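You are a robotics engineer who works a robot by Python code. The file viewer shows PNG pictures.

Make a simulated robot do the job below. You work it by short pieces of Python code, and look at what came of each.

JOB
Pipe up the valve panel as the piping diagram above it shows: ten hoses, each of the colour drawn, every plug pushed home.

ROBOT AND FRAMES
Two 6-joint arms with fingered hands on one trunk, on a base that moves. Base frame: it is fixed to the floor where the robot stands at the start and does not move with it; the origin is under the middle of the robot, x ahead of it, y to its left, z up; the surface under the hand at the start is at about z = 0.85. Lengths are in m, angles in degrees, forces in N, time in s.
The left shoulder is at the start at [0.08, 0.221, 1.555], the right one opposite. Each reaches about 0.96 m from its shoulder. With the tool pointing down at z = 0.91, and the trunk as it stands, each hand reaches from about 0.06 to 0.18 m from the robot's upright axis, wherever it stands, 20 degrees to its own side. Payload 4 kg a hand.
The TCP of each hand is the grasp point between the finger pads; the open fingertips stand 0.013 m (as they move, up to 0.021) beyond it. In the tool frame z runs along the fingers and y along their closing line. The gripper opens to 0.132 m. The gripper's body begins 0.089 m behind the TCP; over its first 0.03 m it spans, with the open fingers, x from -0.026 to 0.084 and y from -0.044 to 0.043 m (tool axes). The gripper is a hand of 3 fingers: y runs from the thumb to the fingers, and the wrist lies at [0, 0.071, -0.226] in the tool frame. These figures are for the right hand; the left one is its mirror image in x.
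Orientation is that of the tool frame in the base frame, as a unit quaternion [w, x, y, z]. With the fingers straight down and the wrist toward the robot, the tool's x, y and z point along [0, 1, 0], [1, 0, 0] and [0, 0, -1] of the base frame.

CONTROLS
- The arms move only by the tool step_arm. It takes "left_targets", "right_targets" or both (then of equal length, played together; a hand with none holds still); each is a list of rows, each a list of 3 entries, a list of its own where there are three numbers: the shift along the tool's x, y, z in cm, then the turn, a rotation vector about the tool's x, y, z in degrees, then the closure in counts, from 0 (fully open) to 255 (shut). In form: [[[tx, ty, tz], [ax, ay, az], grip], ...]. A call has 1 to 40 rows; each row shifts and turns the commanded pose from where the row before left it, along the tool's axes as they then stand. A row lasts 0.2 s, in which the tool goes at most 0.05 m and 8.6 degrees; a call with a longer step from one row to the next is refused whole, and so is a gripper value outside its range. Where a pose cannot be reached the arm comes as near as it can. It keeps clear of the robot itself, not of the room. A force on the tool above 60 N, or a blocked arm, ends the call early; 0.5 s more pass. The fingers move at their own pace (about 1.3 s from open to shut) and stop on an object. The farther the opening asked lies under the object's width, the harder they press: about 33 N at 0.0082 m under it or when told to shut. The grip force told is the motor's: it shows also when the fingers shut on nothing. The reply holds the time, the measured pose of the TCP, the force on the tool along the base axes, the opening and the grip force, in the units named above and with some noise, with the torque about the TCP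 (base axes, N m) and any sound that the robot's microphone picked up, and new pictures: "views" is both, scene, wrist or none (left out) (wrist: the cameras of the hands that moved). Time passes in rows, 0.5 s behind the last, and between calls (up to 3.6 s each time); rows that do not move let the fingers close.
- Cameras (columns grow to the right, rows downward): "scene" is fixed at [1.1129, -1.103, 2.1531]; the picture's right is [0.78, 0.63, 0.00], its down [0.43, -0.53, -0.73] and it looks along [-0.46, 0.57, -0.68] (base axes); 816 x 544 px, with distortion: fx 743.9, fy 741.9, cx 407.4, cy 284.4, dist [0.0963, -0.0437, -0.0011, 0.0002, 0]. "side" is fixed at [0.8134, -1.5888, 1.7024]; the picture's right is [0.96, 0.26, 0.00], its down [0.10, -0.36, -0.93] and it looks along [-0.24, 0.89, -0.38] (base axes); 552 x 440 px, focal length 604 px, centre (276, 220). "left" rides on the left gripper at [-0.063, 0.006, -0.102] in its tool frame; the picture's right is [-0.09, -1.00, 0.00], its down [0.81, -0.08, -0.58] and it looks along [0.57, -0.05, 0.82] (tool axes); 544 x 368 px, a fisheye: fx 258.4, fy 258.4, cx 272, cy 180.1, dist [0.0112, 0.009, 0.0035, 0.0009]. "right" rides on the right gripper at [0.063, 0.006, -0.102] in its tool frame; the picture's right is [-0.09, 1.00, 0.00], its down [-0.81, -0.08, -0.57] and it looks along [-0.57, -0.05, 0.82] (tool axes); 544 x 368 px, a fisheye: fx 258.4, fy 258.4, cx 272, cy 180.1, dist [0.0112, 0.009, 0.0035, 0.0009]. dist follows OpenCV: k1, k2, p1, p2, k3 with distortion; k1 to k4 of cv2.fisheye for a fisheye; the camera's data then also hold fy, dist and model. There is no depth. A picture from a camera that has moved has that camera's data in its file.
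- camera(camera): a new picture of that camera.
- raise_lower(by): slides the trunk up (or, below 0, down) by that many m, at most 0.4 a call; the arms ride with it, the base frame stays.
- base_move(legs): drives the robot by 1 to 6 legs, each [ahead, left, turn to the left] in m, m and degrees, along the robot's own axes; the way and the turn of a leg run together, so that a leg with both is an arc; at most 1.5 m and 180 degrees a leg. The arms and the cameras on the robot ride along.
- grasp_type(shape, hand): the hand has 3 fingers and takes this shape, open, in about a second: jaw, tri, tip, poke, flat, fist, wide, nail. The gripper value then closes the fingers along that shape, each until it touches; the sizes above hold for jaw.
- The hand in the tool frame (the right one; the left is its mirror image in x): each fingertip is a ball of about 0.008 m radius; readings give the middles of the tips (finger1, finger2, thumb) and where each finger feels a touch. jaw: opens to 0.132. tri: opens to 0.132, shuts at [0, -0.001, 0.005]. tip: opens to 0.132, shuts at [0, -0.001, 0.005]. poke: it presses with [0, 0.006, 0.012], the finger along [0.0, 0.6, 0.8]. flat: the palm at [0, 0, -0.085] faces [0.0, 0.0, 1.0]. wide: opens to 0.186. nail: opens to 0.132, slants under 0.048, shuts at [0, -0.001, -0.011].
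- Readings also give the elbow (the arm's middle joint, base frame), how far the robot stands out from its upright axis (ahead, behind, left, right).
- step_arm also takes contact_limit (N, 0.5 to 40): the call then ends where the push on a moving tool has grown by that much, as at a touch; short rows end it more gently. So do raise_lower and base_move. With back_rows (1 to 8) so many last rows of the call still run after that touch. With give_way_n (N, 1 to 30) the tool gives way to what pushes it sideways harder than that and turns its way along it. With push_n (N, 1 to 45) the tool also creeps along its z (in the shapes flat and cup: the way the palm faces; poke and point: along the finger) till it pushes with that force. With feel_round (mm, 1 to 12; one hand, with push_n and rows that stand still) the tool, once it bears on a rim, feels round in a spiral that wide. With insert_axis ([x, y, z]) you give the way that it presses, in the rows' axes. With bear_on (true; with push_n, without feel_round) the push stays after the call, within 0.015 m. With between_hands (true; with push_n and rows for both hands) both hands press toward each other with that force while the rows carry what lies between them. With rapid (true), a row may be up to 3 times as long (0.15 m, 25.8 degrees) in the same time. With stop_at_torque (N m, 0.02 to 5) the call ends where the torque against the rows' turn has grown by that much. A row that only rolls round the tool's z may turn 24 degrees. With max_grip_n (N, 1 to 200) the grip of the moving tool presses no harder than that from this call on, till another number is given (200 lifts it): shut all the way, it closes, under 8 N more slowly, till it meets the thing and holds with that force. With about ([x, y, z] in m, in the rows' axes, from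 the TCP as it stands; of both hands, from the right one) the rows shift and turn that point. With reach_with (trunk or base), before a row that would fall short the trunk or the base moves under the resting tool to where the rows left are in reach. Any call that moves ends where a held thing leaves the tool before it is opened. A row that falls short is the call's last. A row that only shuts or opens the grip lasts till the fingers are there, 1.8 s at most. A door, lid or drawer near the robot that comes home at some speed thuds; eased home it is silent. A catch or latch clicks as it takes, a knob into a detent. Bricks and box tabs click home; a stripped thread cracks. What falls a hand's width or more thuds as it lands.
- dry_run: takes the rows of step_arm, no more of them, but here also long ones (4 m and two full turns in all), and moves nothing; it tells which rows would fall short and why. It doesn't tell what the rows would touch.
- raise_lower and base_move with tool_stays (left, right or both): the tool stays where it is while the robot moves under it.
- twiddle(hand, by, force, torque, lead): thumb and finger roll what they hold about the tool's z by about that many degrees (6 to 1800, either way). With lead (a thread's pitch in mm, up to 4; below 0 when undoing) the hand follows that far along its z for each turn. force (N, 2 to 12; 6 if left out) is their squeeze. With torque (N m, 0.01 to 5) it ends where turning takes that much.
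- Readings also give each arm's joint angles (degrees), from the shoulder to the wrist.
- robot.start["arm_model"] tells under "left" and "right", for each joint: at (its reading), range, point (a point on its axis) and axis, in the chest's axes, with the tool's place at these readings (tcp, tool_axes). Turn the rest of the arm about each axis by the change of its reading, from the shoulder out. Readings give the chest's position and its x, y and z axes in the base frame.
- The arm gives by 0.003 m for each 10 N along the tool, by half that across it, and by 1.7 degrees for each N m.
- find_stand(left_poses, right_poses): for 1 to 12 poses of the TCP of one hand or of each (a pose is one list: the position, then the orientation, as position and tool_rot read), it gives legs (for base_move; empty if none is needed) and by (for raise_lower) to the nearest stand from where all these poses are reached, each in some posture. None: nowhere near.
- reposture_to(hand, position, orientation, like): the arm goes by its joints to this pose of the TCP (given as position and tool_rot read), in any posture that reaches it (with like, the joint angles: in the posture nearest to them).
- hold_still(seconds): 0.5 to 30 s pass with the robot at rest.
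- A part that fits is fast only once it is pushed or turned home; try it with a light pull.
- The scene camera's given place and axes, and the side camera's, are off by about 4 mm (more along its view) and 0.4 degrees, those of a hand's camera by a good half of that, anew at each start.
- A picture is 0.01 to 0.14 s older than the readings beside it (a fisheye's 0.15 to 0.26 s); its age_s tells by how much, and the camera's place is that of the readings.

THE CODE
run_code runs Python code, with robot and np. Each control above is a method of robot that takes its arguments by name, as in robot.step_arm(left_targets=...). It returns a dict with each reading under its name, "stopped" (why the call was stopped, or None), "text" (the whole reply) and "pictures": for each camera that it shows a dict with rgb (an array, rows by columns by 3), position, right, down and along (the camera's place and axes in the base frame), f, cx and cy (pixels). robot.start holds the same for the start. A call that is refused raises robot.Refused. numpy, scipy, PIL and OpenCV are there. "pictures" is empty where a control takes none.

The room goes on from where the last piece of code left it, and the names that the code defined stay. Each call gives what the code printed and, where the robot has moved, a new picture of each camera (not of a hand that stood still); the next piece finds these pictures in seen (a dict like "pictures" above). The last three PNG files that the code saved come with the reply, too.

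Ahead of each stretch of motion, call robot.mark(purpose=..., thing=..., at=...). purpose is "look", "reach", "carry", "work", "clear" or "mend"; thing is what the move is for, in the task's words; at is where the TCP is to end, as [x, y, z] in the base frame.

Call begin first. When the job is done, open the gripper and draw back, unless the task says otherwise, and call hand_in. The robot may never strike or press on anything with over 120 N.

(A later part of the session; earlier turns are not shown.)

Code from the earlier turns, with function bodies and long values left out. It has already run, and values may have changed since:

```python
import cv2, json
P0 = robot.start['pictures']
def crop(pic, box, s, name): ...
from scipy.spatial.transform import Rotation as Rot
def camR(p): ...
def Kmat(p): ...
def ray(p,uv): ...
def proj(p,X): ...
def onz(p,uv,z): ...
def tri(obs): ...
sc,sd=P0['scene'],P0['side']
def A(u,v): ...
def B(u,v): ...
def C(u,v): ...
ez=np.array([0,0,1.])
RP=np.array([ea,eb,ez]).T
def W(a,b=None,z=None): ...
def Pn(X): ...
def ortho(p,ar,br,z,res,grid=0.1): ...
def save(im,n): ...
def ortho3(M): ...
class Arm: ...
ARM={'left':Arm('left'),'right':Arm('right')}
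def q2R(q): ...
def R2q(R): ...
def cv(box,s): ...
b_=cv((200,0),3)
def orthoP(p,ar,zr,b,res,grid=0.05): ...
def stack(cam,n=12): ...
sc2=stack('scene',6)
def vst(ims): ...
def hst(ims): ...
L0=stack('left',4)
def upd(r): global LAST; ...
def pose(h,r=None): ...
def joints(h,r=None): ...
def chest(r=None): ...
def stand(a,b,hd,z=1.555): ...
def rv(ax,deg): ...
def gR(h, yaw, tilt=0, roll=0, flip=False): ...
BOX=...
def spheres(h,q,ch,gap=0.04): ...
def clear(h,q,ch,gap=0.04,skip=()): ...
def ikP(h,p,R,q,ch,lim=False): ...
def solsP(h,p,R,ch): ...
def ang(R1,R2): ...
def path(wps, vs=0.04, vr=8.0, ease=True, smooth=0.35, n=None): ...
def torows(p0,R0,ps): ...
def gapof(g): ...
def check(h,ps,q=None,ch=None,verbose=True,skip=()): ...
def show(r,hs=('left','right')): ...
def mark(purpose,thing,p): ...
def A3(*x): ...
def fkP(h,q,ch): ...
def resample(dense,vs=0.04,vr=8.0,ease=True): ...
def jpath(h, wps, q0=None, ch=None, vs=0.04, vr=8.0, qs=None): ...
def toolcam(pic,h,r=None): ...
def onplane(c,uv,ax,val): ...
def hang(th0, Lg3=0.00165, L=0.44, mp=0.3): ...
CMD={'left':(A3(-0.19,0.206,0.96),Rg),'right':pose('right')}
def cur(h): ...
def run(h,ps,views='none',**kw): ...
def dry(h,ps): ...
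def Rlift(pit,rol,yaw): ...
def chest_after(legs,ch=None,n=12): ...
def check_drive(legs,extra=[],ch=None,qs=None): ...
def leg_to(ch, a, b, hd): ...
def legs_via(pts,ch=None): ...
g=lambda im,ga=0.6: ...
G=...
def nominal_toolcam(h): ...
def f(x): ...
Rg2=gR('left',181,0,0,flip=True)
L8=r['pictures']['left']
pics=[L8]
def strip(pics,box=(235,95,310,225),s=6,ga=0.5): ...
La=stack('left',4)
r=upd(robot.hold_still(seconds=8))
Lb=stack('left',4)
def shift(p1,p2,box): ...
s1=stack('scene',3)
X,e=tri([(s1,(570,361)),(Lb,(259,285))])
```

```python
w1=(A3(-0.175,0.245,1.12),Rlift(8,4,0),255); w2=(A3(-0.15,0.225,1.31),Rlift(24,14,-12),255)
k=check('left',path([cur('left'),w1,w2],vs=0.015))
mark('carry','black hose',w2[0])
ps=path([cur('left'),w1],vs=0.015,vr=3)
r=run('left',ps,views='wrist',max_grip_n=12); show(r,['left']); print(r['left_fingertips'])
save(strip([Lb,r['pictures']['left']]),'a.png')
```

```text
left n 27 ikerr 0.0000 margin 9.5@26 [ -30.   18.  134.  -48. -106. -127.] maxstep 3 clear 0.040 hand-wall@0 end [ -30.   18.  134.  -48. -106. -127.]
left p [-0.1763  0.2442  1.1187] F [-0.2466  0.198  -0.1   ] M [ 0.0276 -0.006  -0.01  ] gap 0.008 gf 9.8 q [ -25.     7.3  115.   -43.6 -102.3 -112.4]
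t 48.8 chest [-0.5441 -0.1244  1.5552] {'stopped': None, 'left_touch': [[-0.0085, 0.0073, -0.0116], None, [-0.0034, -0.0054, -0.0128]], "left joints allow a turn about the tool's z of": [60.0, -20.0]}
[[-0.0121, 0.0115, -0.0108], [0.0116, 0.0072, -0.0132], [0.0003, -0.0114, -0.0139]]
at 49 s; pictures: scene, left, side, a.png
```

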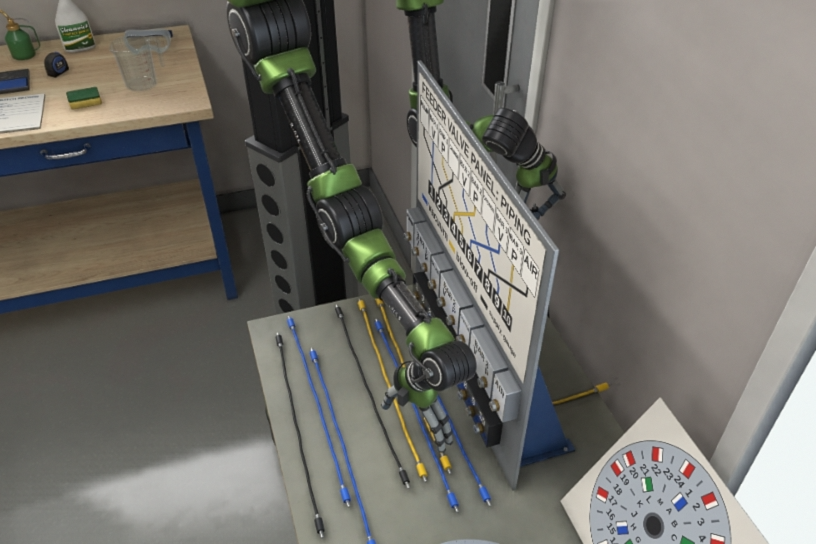

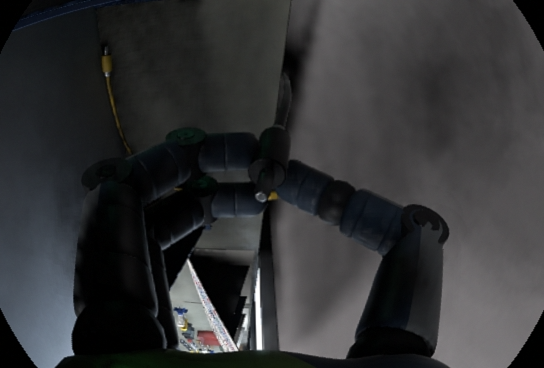

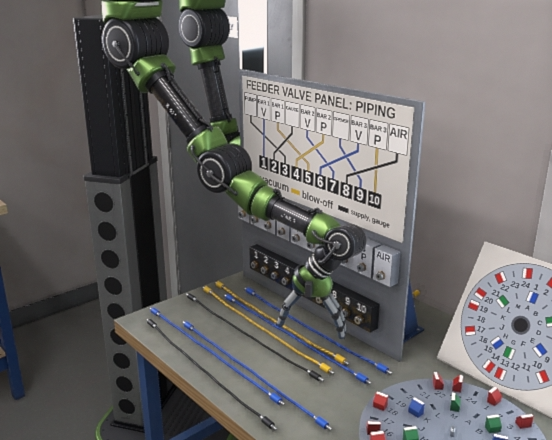

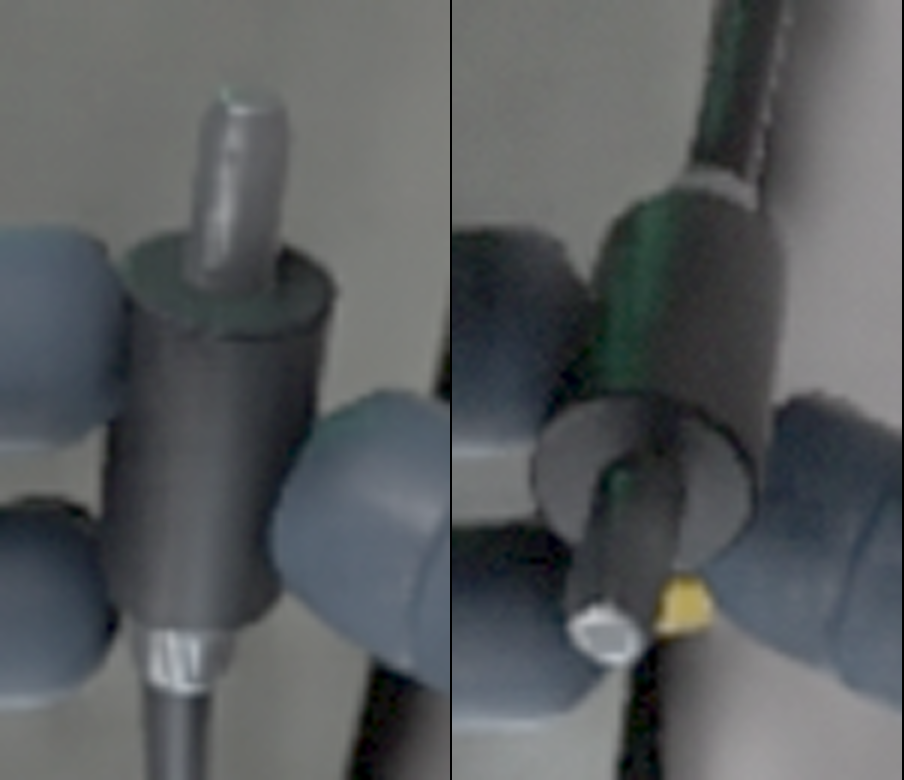

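```python
Lc=stack('left',3); s1=stack('scene',2)
save(G(cv2.resize(Lc['rgb'],None,fx=2.4,fy=2.4,interpolation=cv2.INTER_CUBIC),0.5),'a.png'); crop(G(s1['rgb'],0.7),(490,150,660,460),4,'b.png')
crop(G(Lc['rgb'],0.45),(220,50,330,230),7,'c.png')
```

```text
at 54 s; pictures: a.png, b.png, c.png
```

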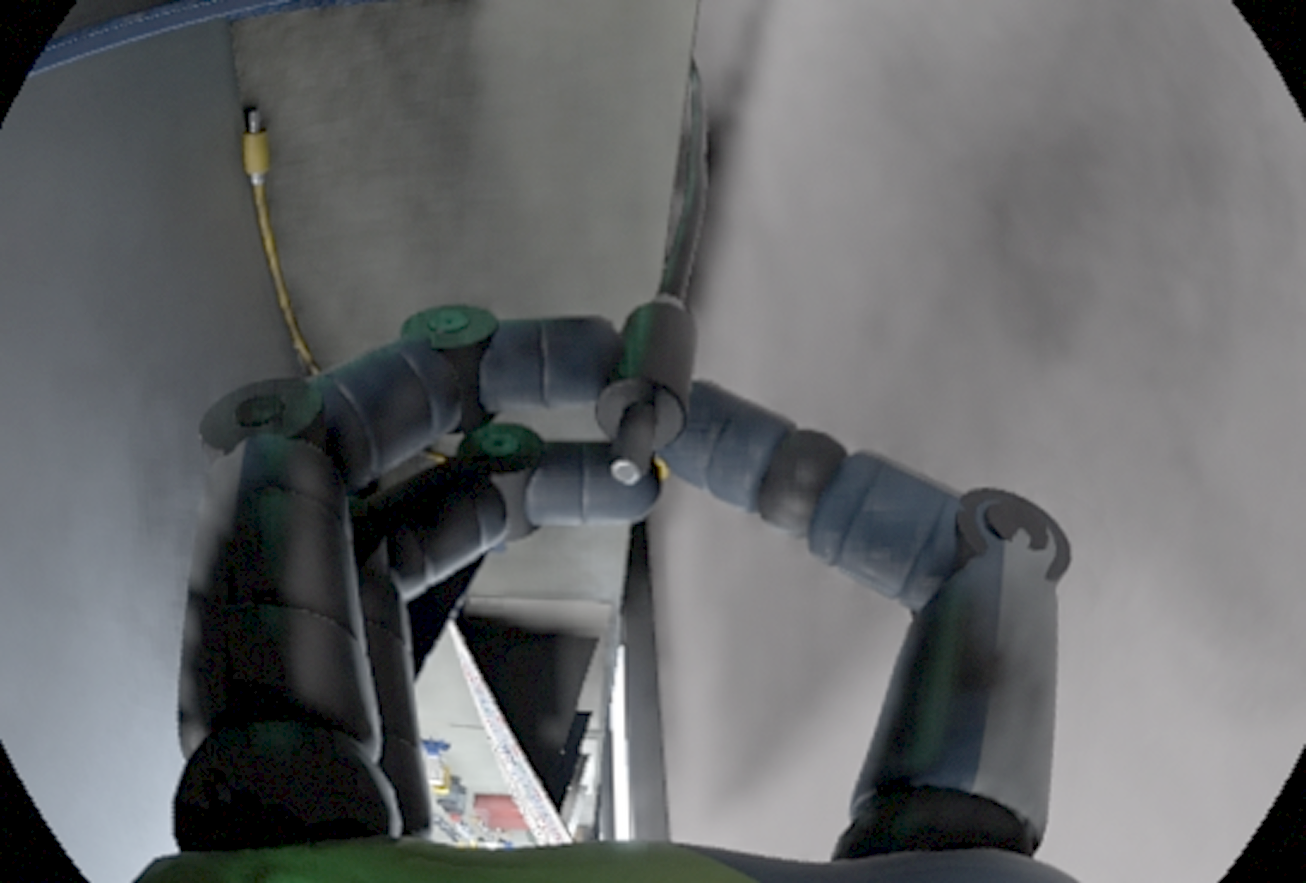

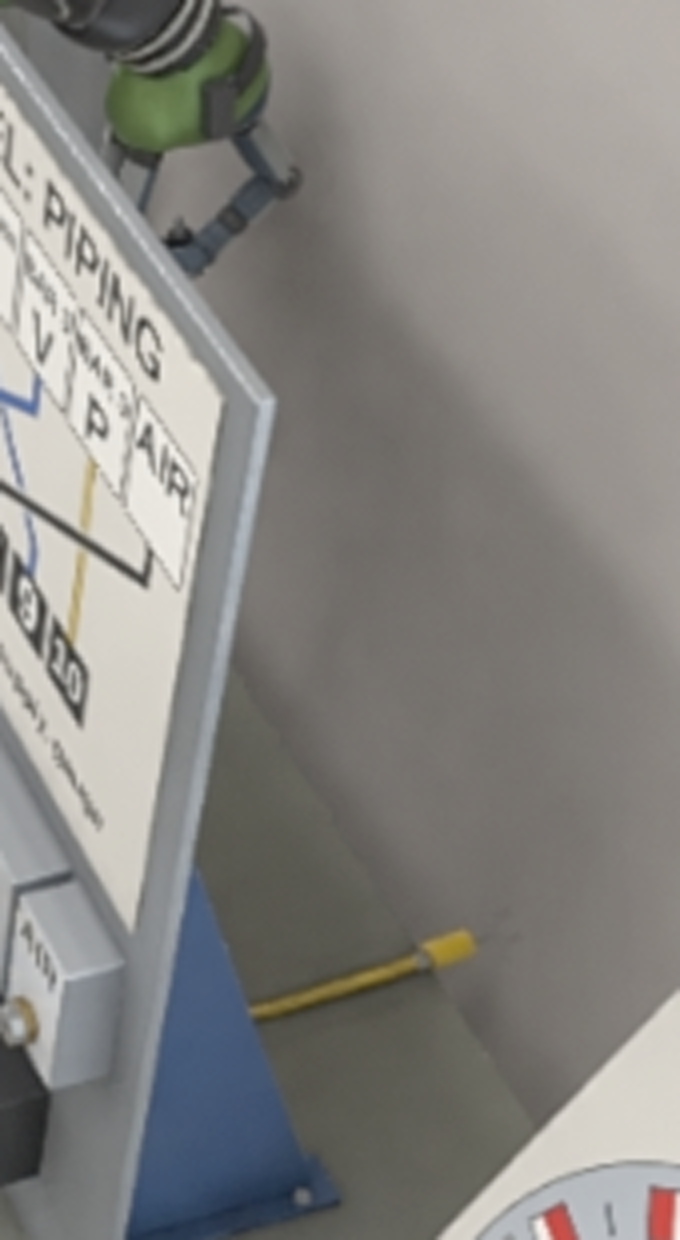

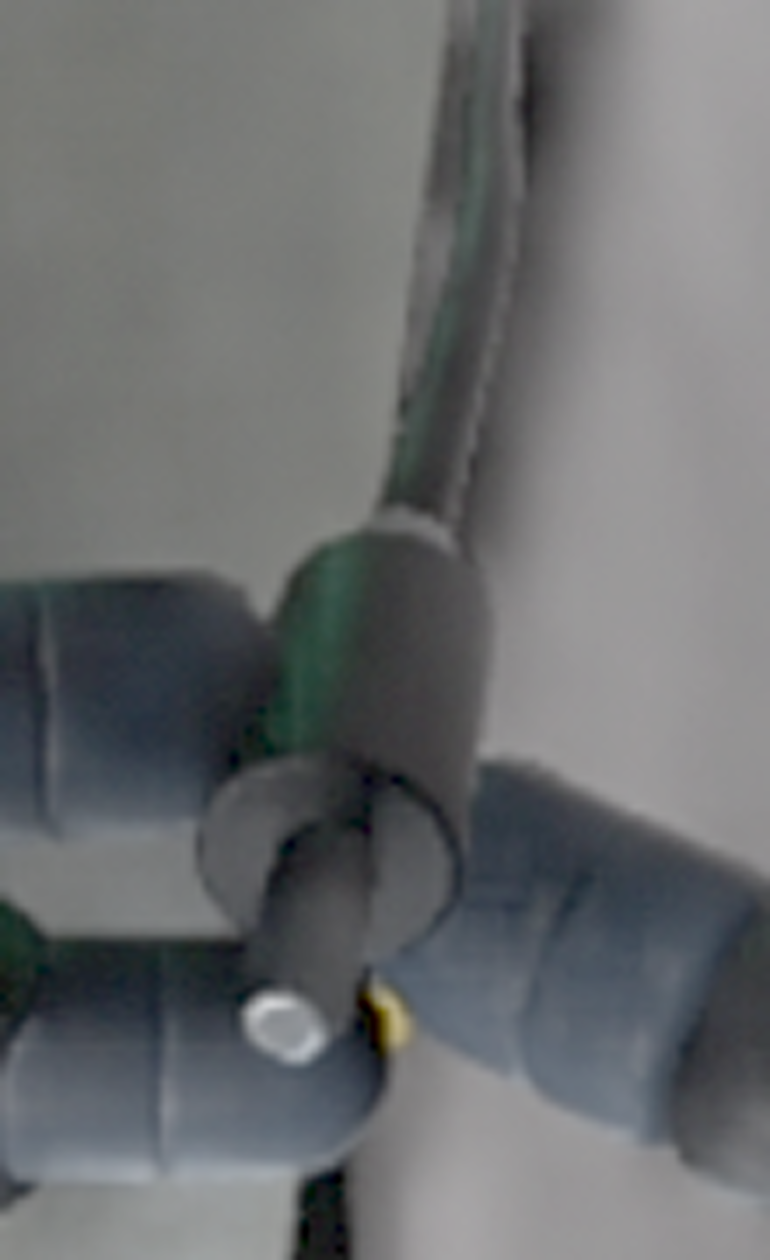

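```python
def onb(p,uv,b):
    d=ray(p,uv)@RP; o=Pn(p['position']); return o+d*(b-o[1])/d[1]
for n,uv in[('mount',b_(950,265)),('bar top',b_(897,250)),('bar low',b_(890,390)),('frame',b_(1010,200))]:
    print(n,[onb(sc,uv,b) for b in(0.32,0.27)])
l_=cv((0,0),2)
print('left cam handle',[onb(P0['left'],l_(1010,550),b) for b in(0.32,0.29,0.26)],[onb(P0['left'],l_(1055,670),b) for b in(0.32,0.29,0.26)])
print('yellow plug',Pn(onz(s1,cv((490,150),4)(449,948),0.858)),Pn(onz(s1,cv((490,150),4)(478,938),0.858)),Pn(onz(s1,cv((490,150),4)(255,1015),0.853)))
crop(G(sc2['rgb'],0.8),(470,0,570,220),5,'a.png'); crop(G(sc2['rgb'],0.8),(130,0,330,320),3.4,'b.png'); crop(G(L0['rgb'],0.6),(424,218,544,368),7,'c.png')
print(tri([(sc,(214,118)),(sd,(6,205))]))
```

```text
mount [array([-0.5002,  0.32  ,  1.2613]), array([-0.4037,  0.27  ,  1.3192])]
bar top [array([-0.5995,  0.32  ,  1.2245]), array([-0.4966,  0.27  ,  1.2848])]
bar low [array([-0.5867,  0.32  ,  1.0967]), array([-0.4846,  0.27  ,  1.1654])]
frame [array([-0.416,  0.32 ,  1.357]), array([-0.325 ,  0.27  ,  1.4088])]
left cam handle [array([-1.2394,  0.32  ,  0.019 ]), array([-0.9514,  0.29  ,  0.301 ]), array([-0.6635,  0.26  ,  0.5829])] [array([-1.4346,  0.32  ,  0.288 ]), array([-1.0968,  0.29  ,  0.5013]), array([-0.7591,  0.26  ,  0.7146])]
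yellow plug [0.1188 0.2894 0.858 ] [0.1174 0.3081 0.858 ] [0.1246 0.1697 0.853 ]
(array([-0.6729,  0.1398,  0.9219]), [array([-0.6, -0.6]), array([0.6, 0.5])])
at 54 s; pictures: a.png, b.png, c.png
```

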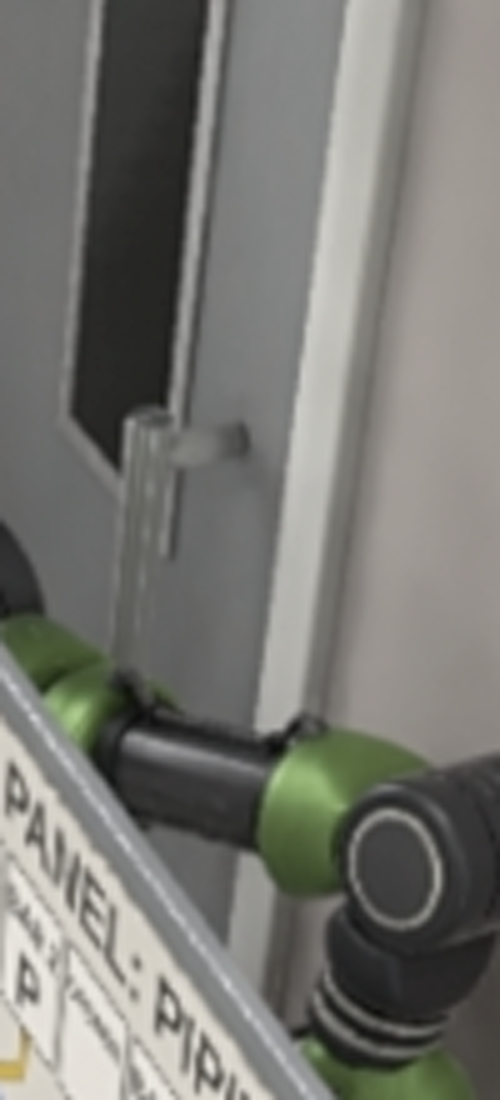

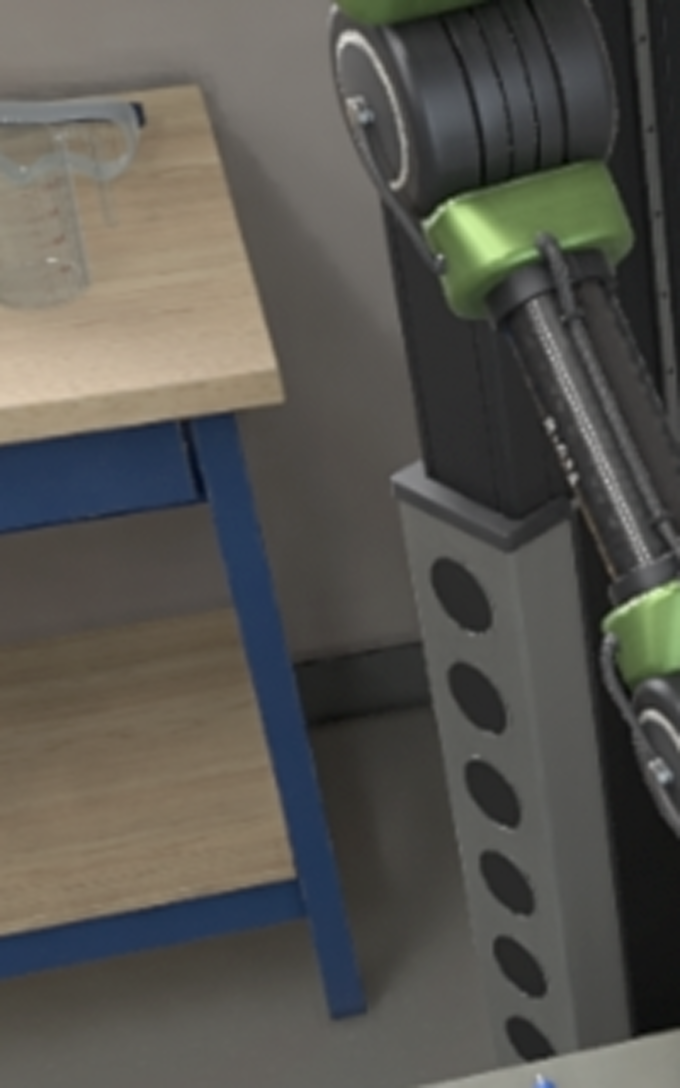

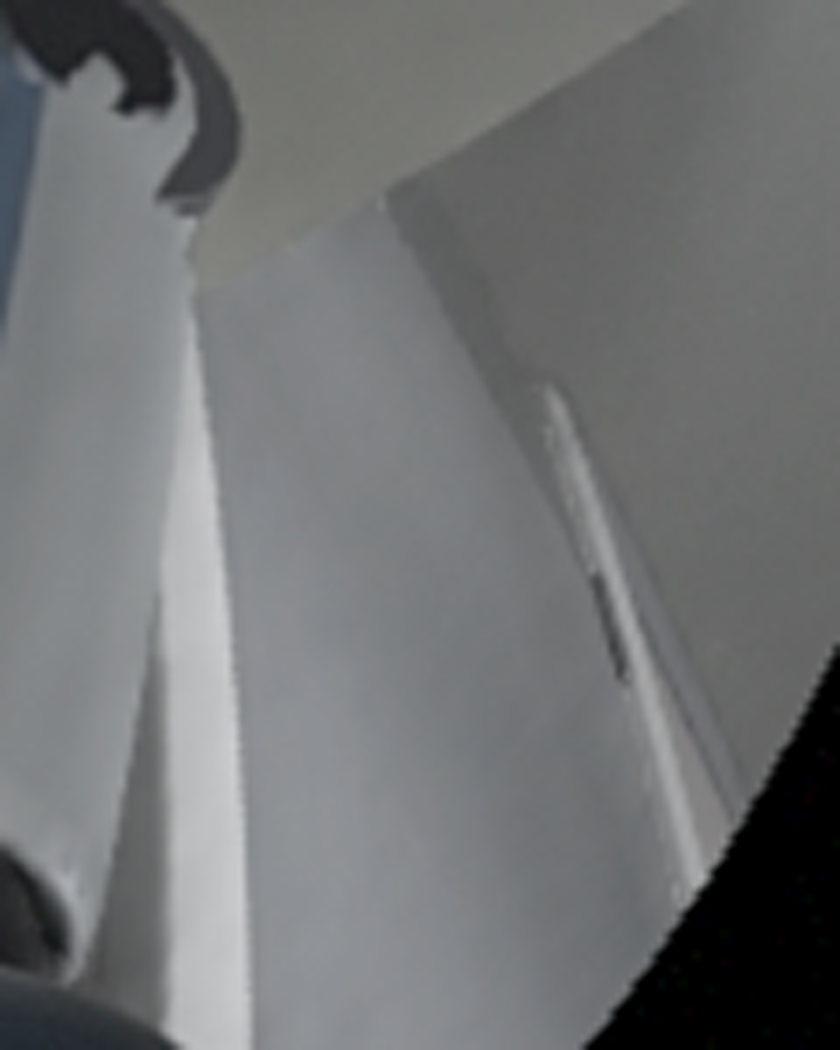

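```python
BOX['wall']=([-3,0.32,0],[3,1,3]); BOX['handle']=([-0.53,0.25,0.9],[-0.47,0.33,1.32]); BOX['doorframe']=([-0.45,0.295,0],[-0.33,0.33,2.1]); BOX['bench']=([-2,-2.0,0],[-1.19,-0.36,1.1])
BLO=np.array([v[0] for v in BOX.values()]);BHI=np.array([v[1] for v in BOX.values()]);BN=list(BOX)
r=upd(robot.hold_still(seconds=0.5)); show(r,['left']); print(r['left_fingertips'])
legs=legs_via([(-0.745,-0.17,32.8),(-0.88,-0.23,20),(-0.89,-0.315,-3)]); print(np.round(legs,3))
p=pose('left')[0]
ce=check_drive(legs,[p,p-A3(0,0,0.25)])
def drive(legs,**kw):
    ch0=chest(); r=upd(robot.base_move(legs=legs,**kw)); 
    for h in CMD: CMD[h]=pose(h)
    return r
if r['left_finger_gap']>0.005:
    mark('carry','black hose',fkP('left',joints('left'),chest_after(legs[:1])[-1])[0])
    r=drive(legs[:1],contact_limit=6); show(r,['left']); print(r['left_fingertips'],r['robot x, y, heading'])
```

```text
left p [-0.1763  0.2444  1.1186] F [-0.2578 -0.523  -0.3   ] M [-0.0144 -0.0331 -0.01  ] gap 0.0019 gf 12.1 q [ -25.     7.3  115.   -43.6 -102.3 -112.3]
t 54.6 chest [-0.544  -0.1243  1.5552] {'stopped': None, 'left_mean force': [0.15, 0.06, -0.54], 'left_touch': [[-0.0088, 0.0072, -0.0098], None, [-0.0025, -0.0052, -0.0117]], 'right_mean force': [0.28, 0.01, 0.08]}
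[[-0.0119, 0.0127, -0.0106], [0.0121, 0.003, -0.0131], [0.0002, -0.0102, -0.0119]]
[[ -0.194   0.07   -0.   ]
 [ -0.148   0.006 -12.8  ]
 [ -0.023  -0.083 -23.   ]]
left clear (np.float64(0.040518054317233265), 'hand', 'wall') 0 end tcp [-0.3786 -0.2309  1.1221]
right clear (np.float64(0.024059006852820405), 'wrist', 'topblk') 0 end tcp [-0.349  -0.7413  0.9462]
extra 0.07944047189599224 wall 0 [[-0.3773  0.1987  1.1192]
 [-0.4397  0.048   1.1196]
 [-0.3761 -0.2311  1.1196]]
extra 0.06053722373372025 braceL1 4 [[-0.3773  0.1987  0.8692]
 [-0.4397  0.048   0.8696]
 [-0.3761 -0.2311  0.8696]]
base [(array([-0.745, -0.17 ]), np.float64(32.8)), (array([-0.88, -0.23]), np.float64(20.0)), (array([-0.89 , -0.315]), np.float64(-3.0))]
at 55 s; pictures: scene, left, side
```

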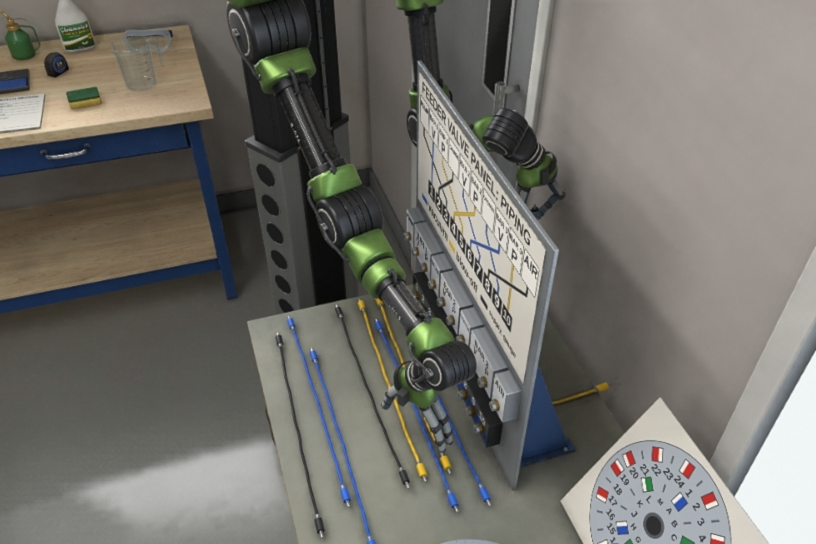

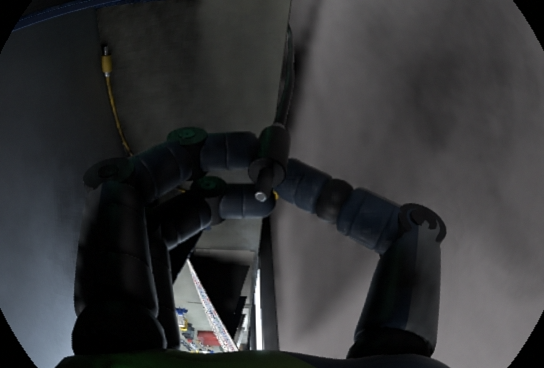

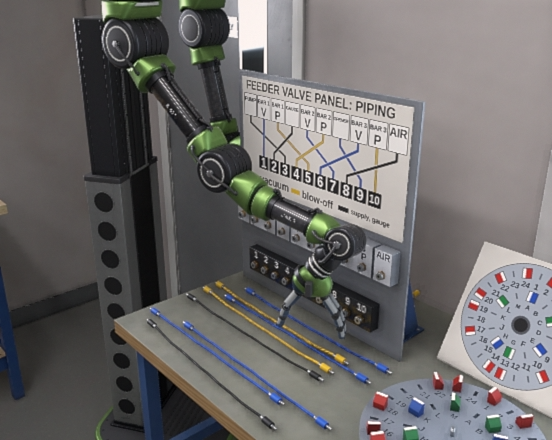

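```python
mark('carry','black hose',fkP('left',joints('left'),chest_after(legs[:1])[-1])[0])
r=drive(legs[:1],contact_limit=6); show(r,['left']); print(r['left_fingertips'],r['robot x, y, heading'])
```

```text
left p [-0.3778  0.1977  1.1189] F [-0.1326  0.3904 -0.2   ] M [-0.0054  0.0084  0.    ] gap 0.0018 gf 12.3 q [ -25.     7.3  115.   -43.6 -102.3 -112.3]
t 59.5 chest [-0.7458 -0.171   1.5557] {'stopped': None, 'left_touch': [[-0.0097, 0.0067, -0.0093], None, [-0.0034, -0.0056, -0.0126]]}
[[-0.0126, 0.0105, -0.0101], [0.0121, 0.003, -0.0131], [0.0, -0.0112, -0.0114]] [-0.1948, 0.0685, 0.1]
at 60 s; pictures: scene, right, left, side
```

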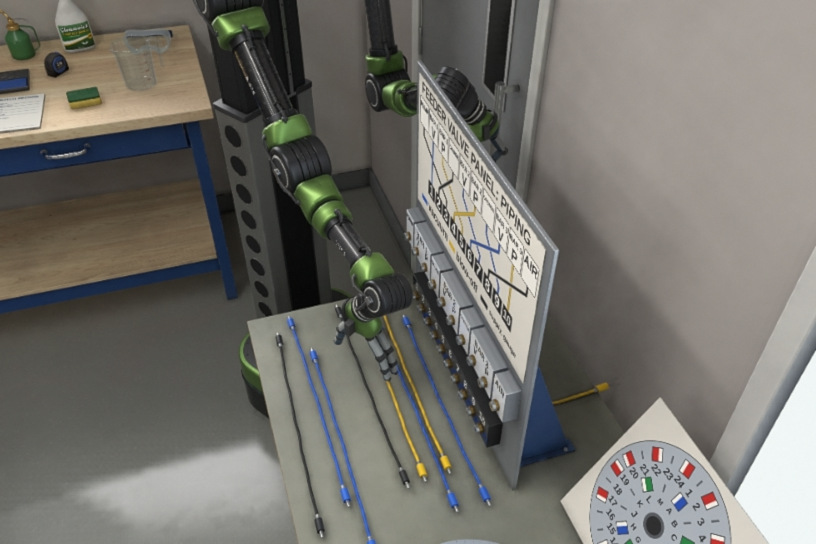

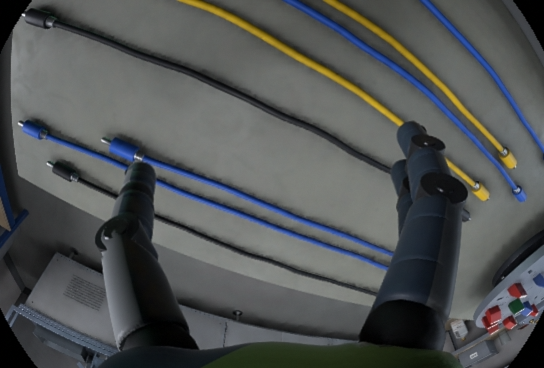

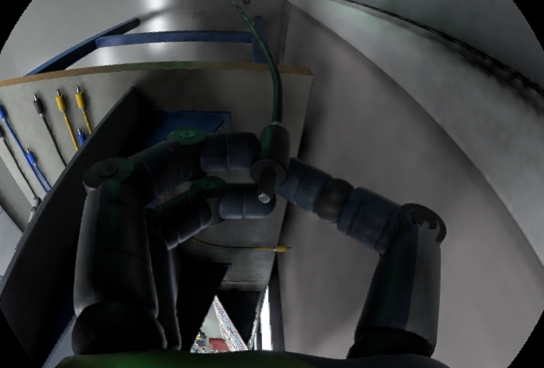

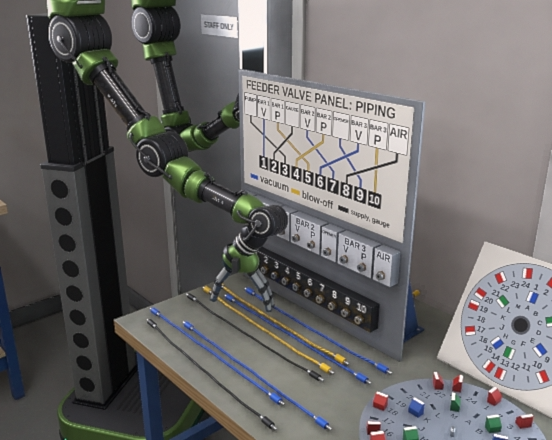

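```python
R1=seen['right']; L9=seen['left']
legs=legs_via([(-0.88,-0.23,20),(-0.90,-0.325,-3)]); p=pose('left')[0]
ce=check_drive(legs,[p,p-A3(0,0,0.25)])
mark('carry','black hose',fkP('left',joints('left'),ce)[0])
r=drive(legs,contact_limit=6); show(r,['left']); print(r['left_fingertips'],r['robot x, y, heading'])
```

```text
left clear (np.float64(0.05820182569309794), 'hand', 'handle') 0 end tcp [-0.3887 -0.2409  1.1219]
right clear (np.float64(0.08283737444395207), 'wrist', 'topblk') 0 end tcp [-0.3597 -0.7511  0.9455]
extra 0.1099408120301104 handle 0 [[-0.4391  0.0473  1.1193]
 [-0.3858 -0.2421  1.1194]]
extra 0.11036611019704201 doorframe 0 [[-0.4391  0.0473  0.8693]
 [-0.3858 -0.2421  0.8694]]
base [(array([-0.88, -0.23]), np.float64(20.0)), (array([-0.9  , -0.325]), np.float64(-3.0))]
left p [-0.3862 -0.2455  1.1197] F [ 0.4203  0.2709 -0.4   ] M [-0.0361  0.0006  0.01  ] gap 0.0018 gf 11.7 q [ -25.     7.3  115.   -43.6 -102.3 -112.3]
t 68.4 chest [-0.9018 -0.3259  1.5555] {'stopped': None, 'left_touch': [[-0.01, 0.007, -0.0094], None, [-0.0033, -0.0052, -0.012]]}
[[-0.0126, 0.0105, -0.0101], [0.0121, 0.003, -0.0131], [0.0, -0.0112, -0.0114]] [-0.412, 0.0264, -36.3]
at 69 s; pictures: scene, right, left, side
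```

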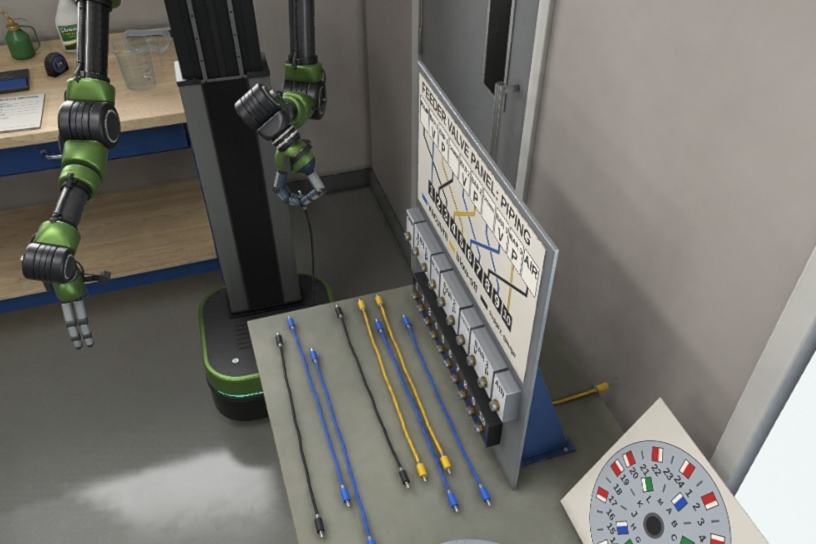

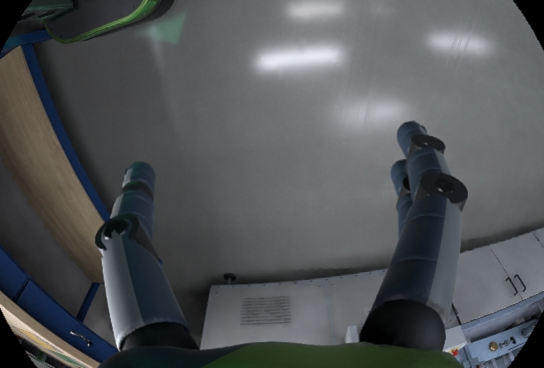

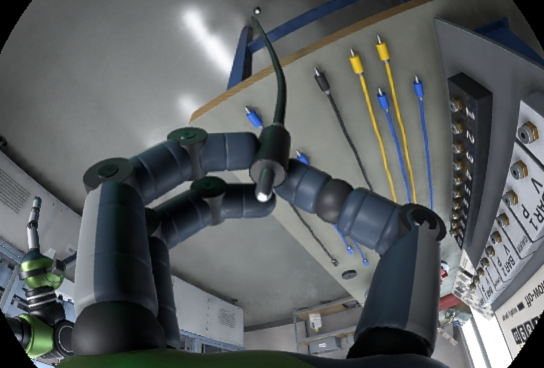

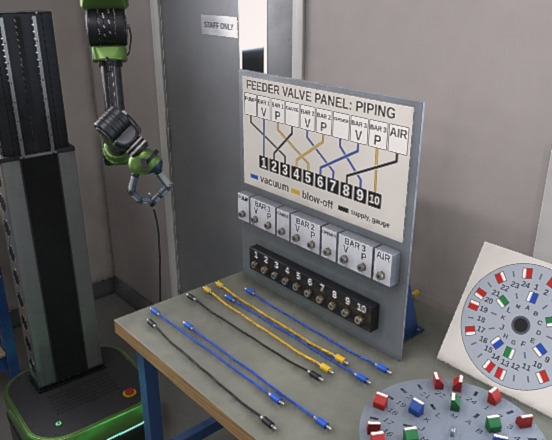

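```python
SC=stack('scene',6); SD=stack('side',6); L10=stack('left',3)
save(vst([orthoP(SD,(-0.32,0.32),(0.88,1.16),-0.031,0.0005),orthoP(SC,(-0.32,0.32),(0.88,1.16),-0.031,0.0005)]),'a.png')
save(vst([ortho(SC,(-0.36,0.40),(-0.44,0.0),0.856,0.0007,0.05),ortho(SD,(-0.36,0.40),(-0.44,0.0),0.856,0.0007,0.05)]),'b.png')
save(G(cv2.resize(L10['rgb'],None,fx=2.4,fy=2.4,interpolation=cv2.INTER_CUBIC),0.7),'c.png')
ch=chest(); res=[]
print(Rot.from_matrix(pose('left')[1]@gR('left',180,0,0,True).T).as_euler('xyz',degrees=True))
for a in(-0.37,):
    for pit in(20,30,40,50):
      for rol in(0,10,20):
        for yaw in(-40,-25,-10,0):
          R=Rlift(pit,rol,yaw)
          q,e=ikP('left',A3(a,-0.245,1.385),R,joints('left'),ch)
          if e<1e-3 and ARM['left'].margin(q)>2: res.append((a,pit,rol,yaw,round(ARM['left'].margin(q)),np.round(q)))
for x in res: print(x)
```

```text
[  3.9051  -7.9006 -36.2205]
(-0.37, 20, 20, -40, 4, array([ -31.,   30.,  131.,  -65., -111., -138.]))
(-0.37, 30, 20, -40, 7, array([ -30.,   26.,  137.,  -61., -108., -129.]))
(-0.37, 30, 20, -25, 3, array([ -34.,   29.,  130.,  -76., -112., -123.]))
(-0.37, 40, 10, -40, 4, array([ -23.,   23.,  143.,  -43., -109., -121.]))
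(-0.37, 40, 10, -25, 3, array([ -30.,   25.,  138.,  -62., -112., -115.]))
(-0.37, 40, 20, -40, 6, array([ -30.,   20.,  141.,  -57., -103., -119.]))
(-0.37, 40, 20, -25, 7, array([ -35.,   23.,  134.,  -75., -108., -113.]))
(-0.37, 50, 0, -10, 3, array([ -31.,   21.,  140.,  -63., -112.,  -99.]))
(-0.37, 50, 10, -25, 5, array([ -30.,   18.,  142.,  -59., -105., -104.]))
(-0.37, 50, 10, -10, 4, array([ -36.,   22.,  135.,  -76., -111.,  -98.]))
(-0.37, 50, 20, -40, 2, array([ -29.,   14.,  145.,  -55.,  -97., -108.]))
(-0.37, 50, 20, -25, 9, array([ -36.,   18.,  138.,  -73., -103., -101.]))
(-0.37, 50, 20, -10, 5, array([ -39.,   22.,  129.,  -88., -110.,  -96.]))
at 77 s; pictures: a.png, b.png, c.png
```

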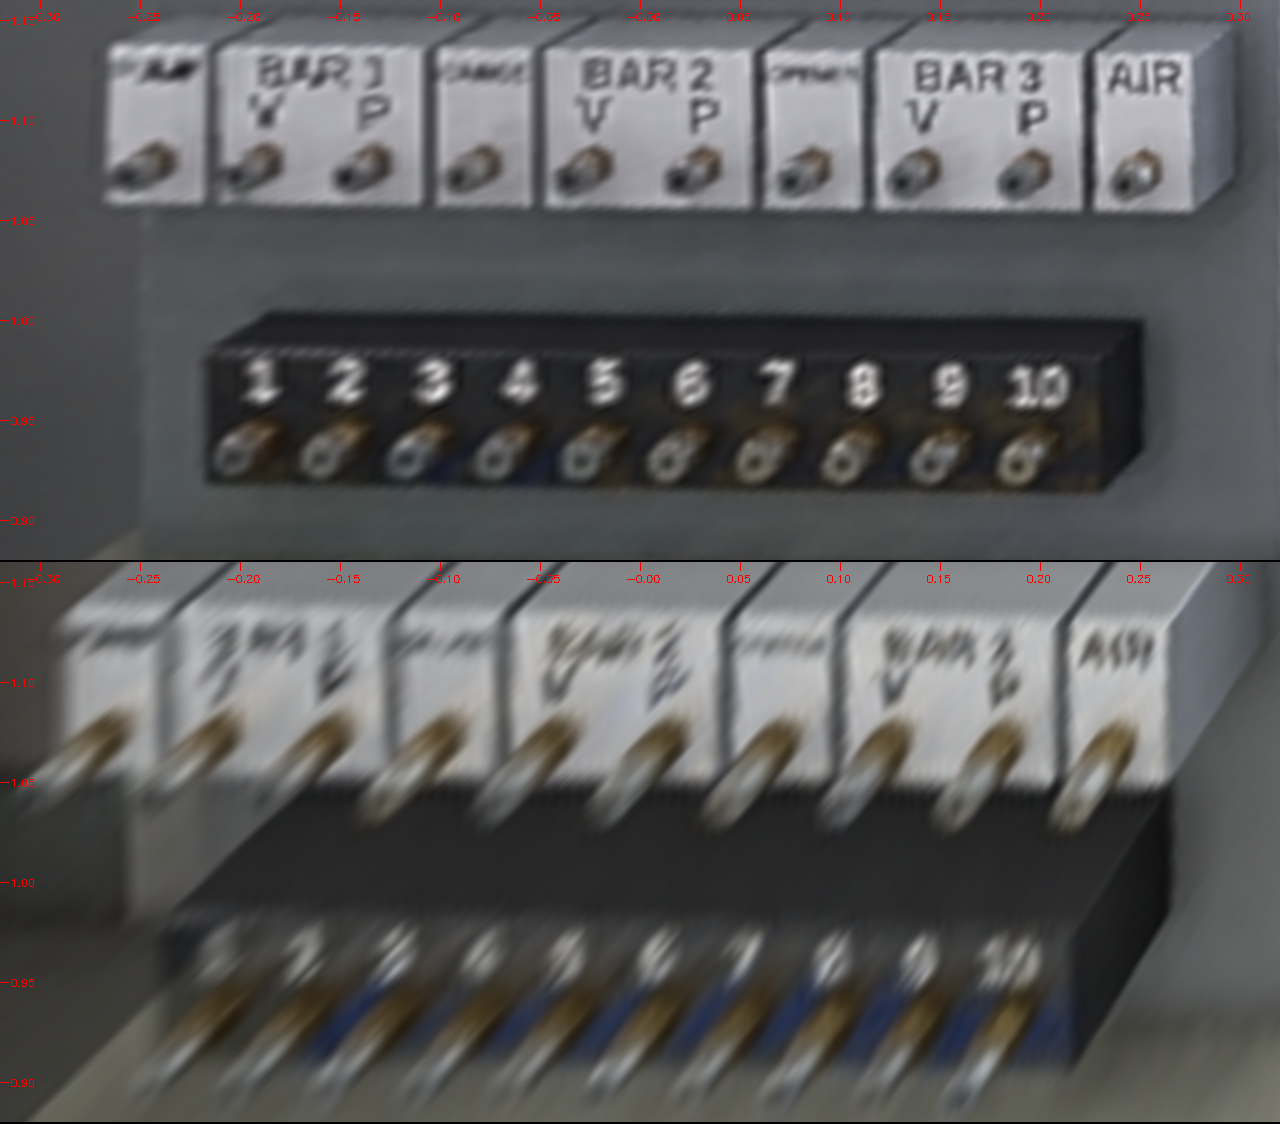

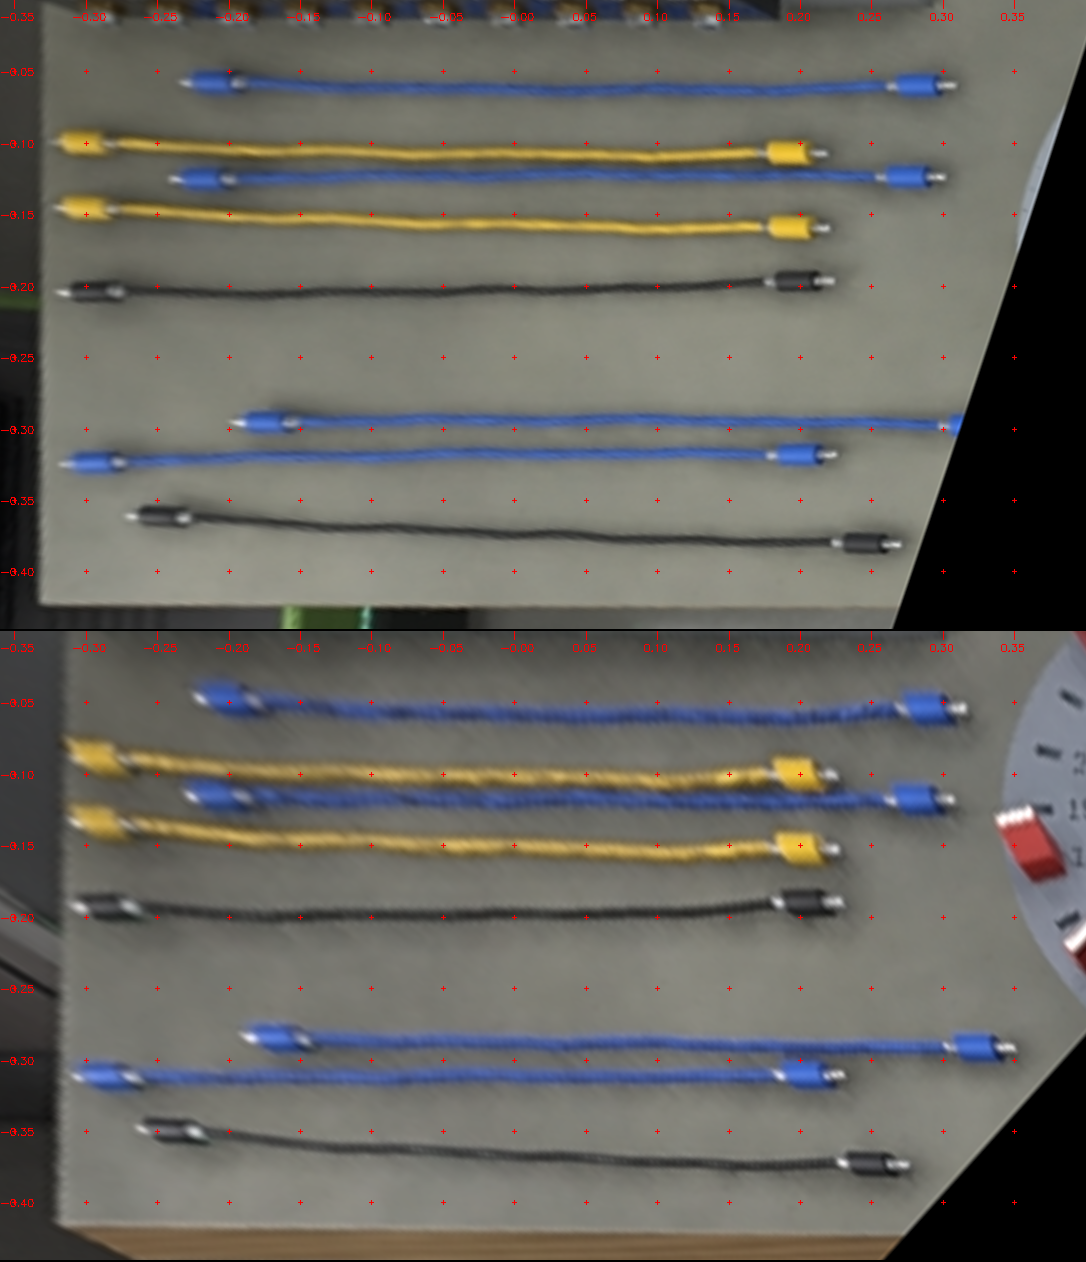

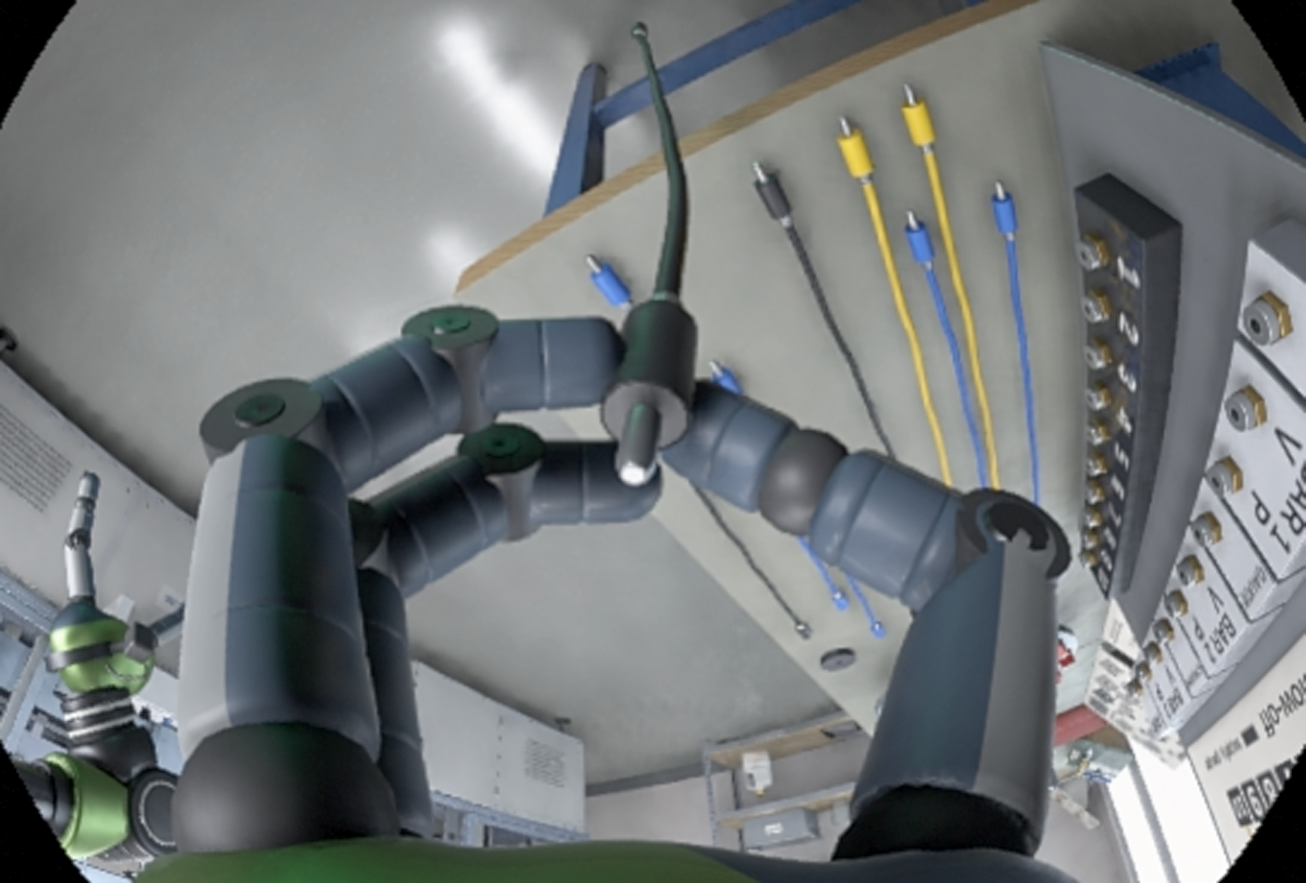

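```python
def Rl(pit,rol,yaw): return rv(ez,yaw)@rv([0,-1,0],pit)@rv([1,0,0],rol)@gR('left',180,0,0,True)
up=path([cur('left'),(A3(-0.385,-0.245,1.26),Rl(20,12,-38),255),(A3(-0.365,-0.245,1.385),Rl(30,20,-40),255)],vs=0.018,vr=3)
k=check('left',up)
legs=legs_via([(-0.64,-0.335,-3)]); ce=chest_after(legs)[-1]; q=k['Q'][-1]
p1,R1_=fkP('left',q,ce); print(p1)
lay=[(p1,R1_,255),(A3(0.1,-0.247,1.385),Rl(38,12,-20),255),(A3(0.23,-0.247,1.375),Rl(42,5,-8),255)]
k2=check('left',path(lay,vs=0.02),q=q,ch=ce)
lay2=[lay[-1],(A3(0.19,-0.247,1.335),Rl(42,3,-5),255),(A3(0.02,-0.247,1.26),Rl(42,0,0),255),(A3(-0.13,-0.247,1.12),Rl(42,0,0),255),(A3(-0.205,-0.247,0.98),Rl(42,0,0),255),(A3(-0.235,-0.247,0.885),Rl(42,0,0),255)]
k3=check('left',path(lay2,vs=0.02),q=k2['Q'][-1],ch=ce)
if dry('left',up) and k['margin']>2:
    mark('carry','black hose',up[-1][0])
    r=run('left',up); show(r,['left'])
```

```text
left n 17 ikerr 0.0000 margin 7.2@12 [ -29.   20.  135.  -57. -108. -125.] maxstep 2 clear 0.210 finger-topblk@0 end [ -30.   26.  136.  -61. -108. -129.]
[-0.1034 -0.2523  1.3842]
left n 19 ikerr 0.0000 margin 7.7@0 [ -29.   26.  135.  -60. -107. -128.] maxstep 6 clear 0.125 elbow-panel@18 end [-15.  59.  61. -51. -88. -76.]
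left n 38 ikerr 0.0000 margin 11.2@13 [ -23.   22.  109.  -56. -104.  -76.] maxstep 4 clear 0.054 cam-table@37 end [-47. -15.  89. -54. -90. -16.]
every row is in reach
left p [-0.3669 -0.2449  1.385 ] F [-0.3007  0.2821 -1.4   ] M [-0.042  -0.0271  0.02  ] gap 0.0018 gf 12.3 q [ -30.1   25.5  137.2  -60.8 -107.8 -129.5]
t 80.5 chest [-0.902  -0.3266  1.5555] {'stopped': None, 'left_touch': [[-0.0103, 0.007, -0.0092], None, [-0.0028, -0.0049, -0.012]], "left joints allow a turn about the tool's z of": [50.0, -10.0]}
at 81 s; pictures: scene, left, side
```

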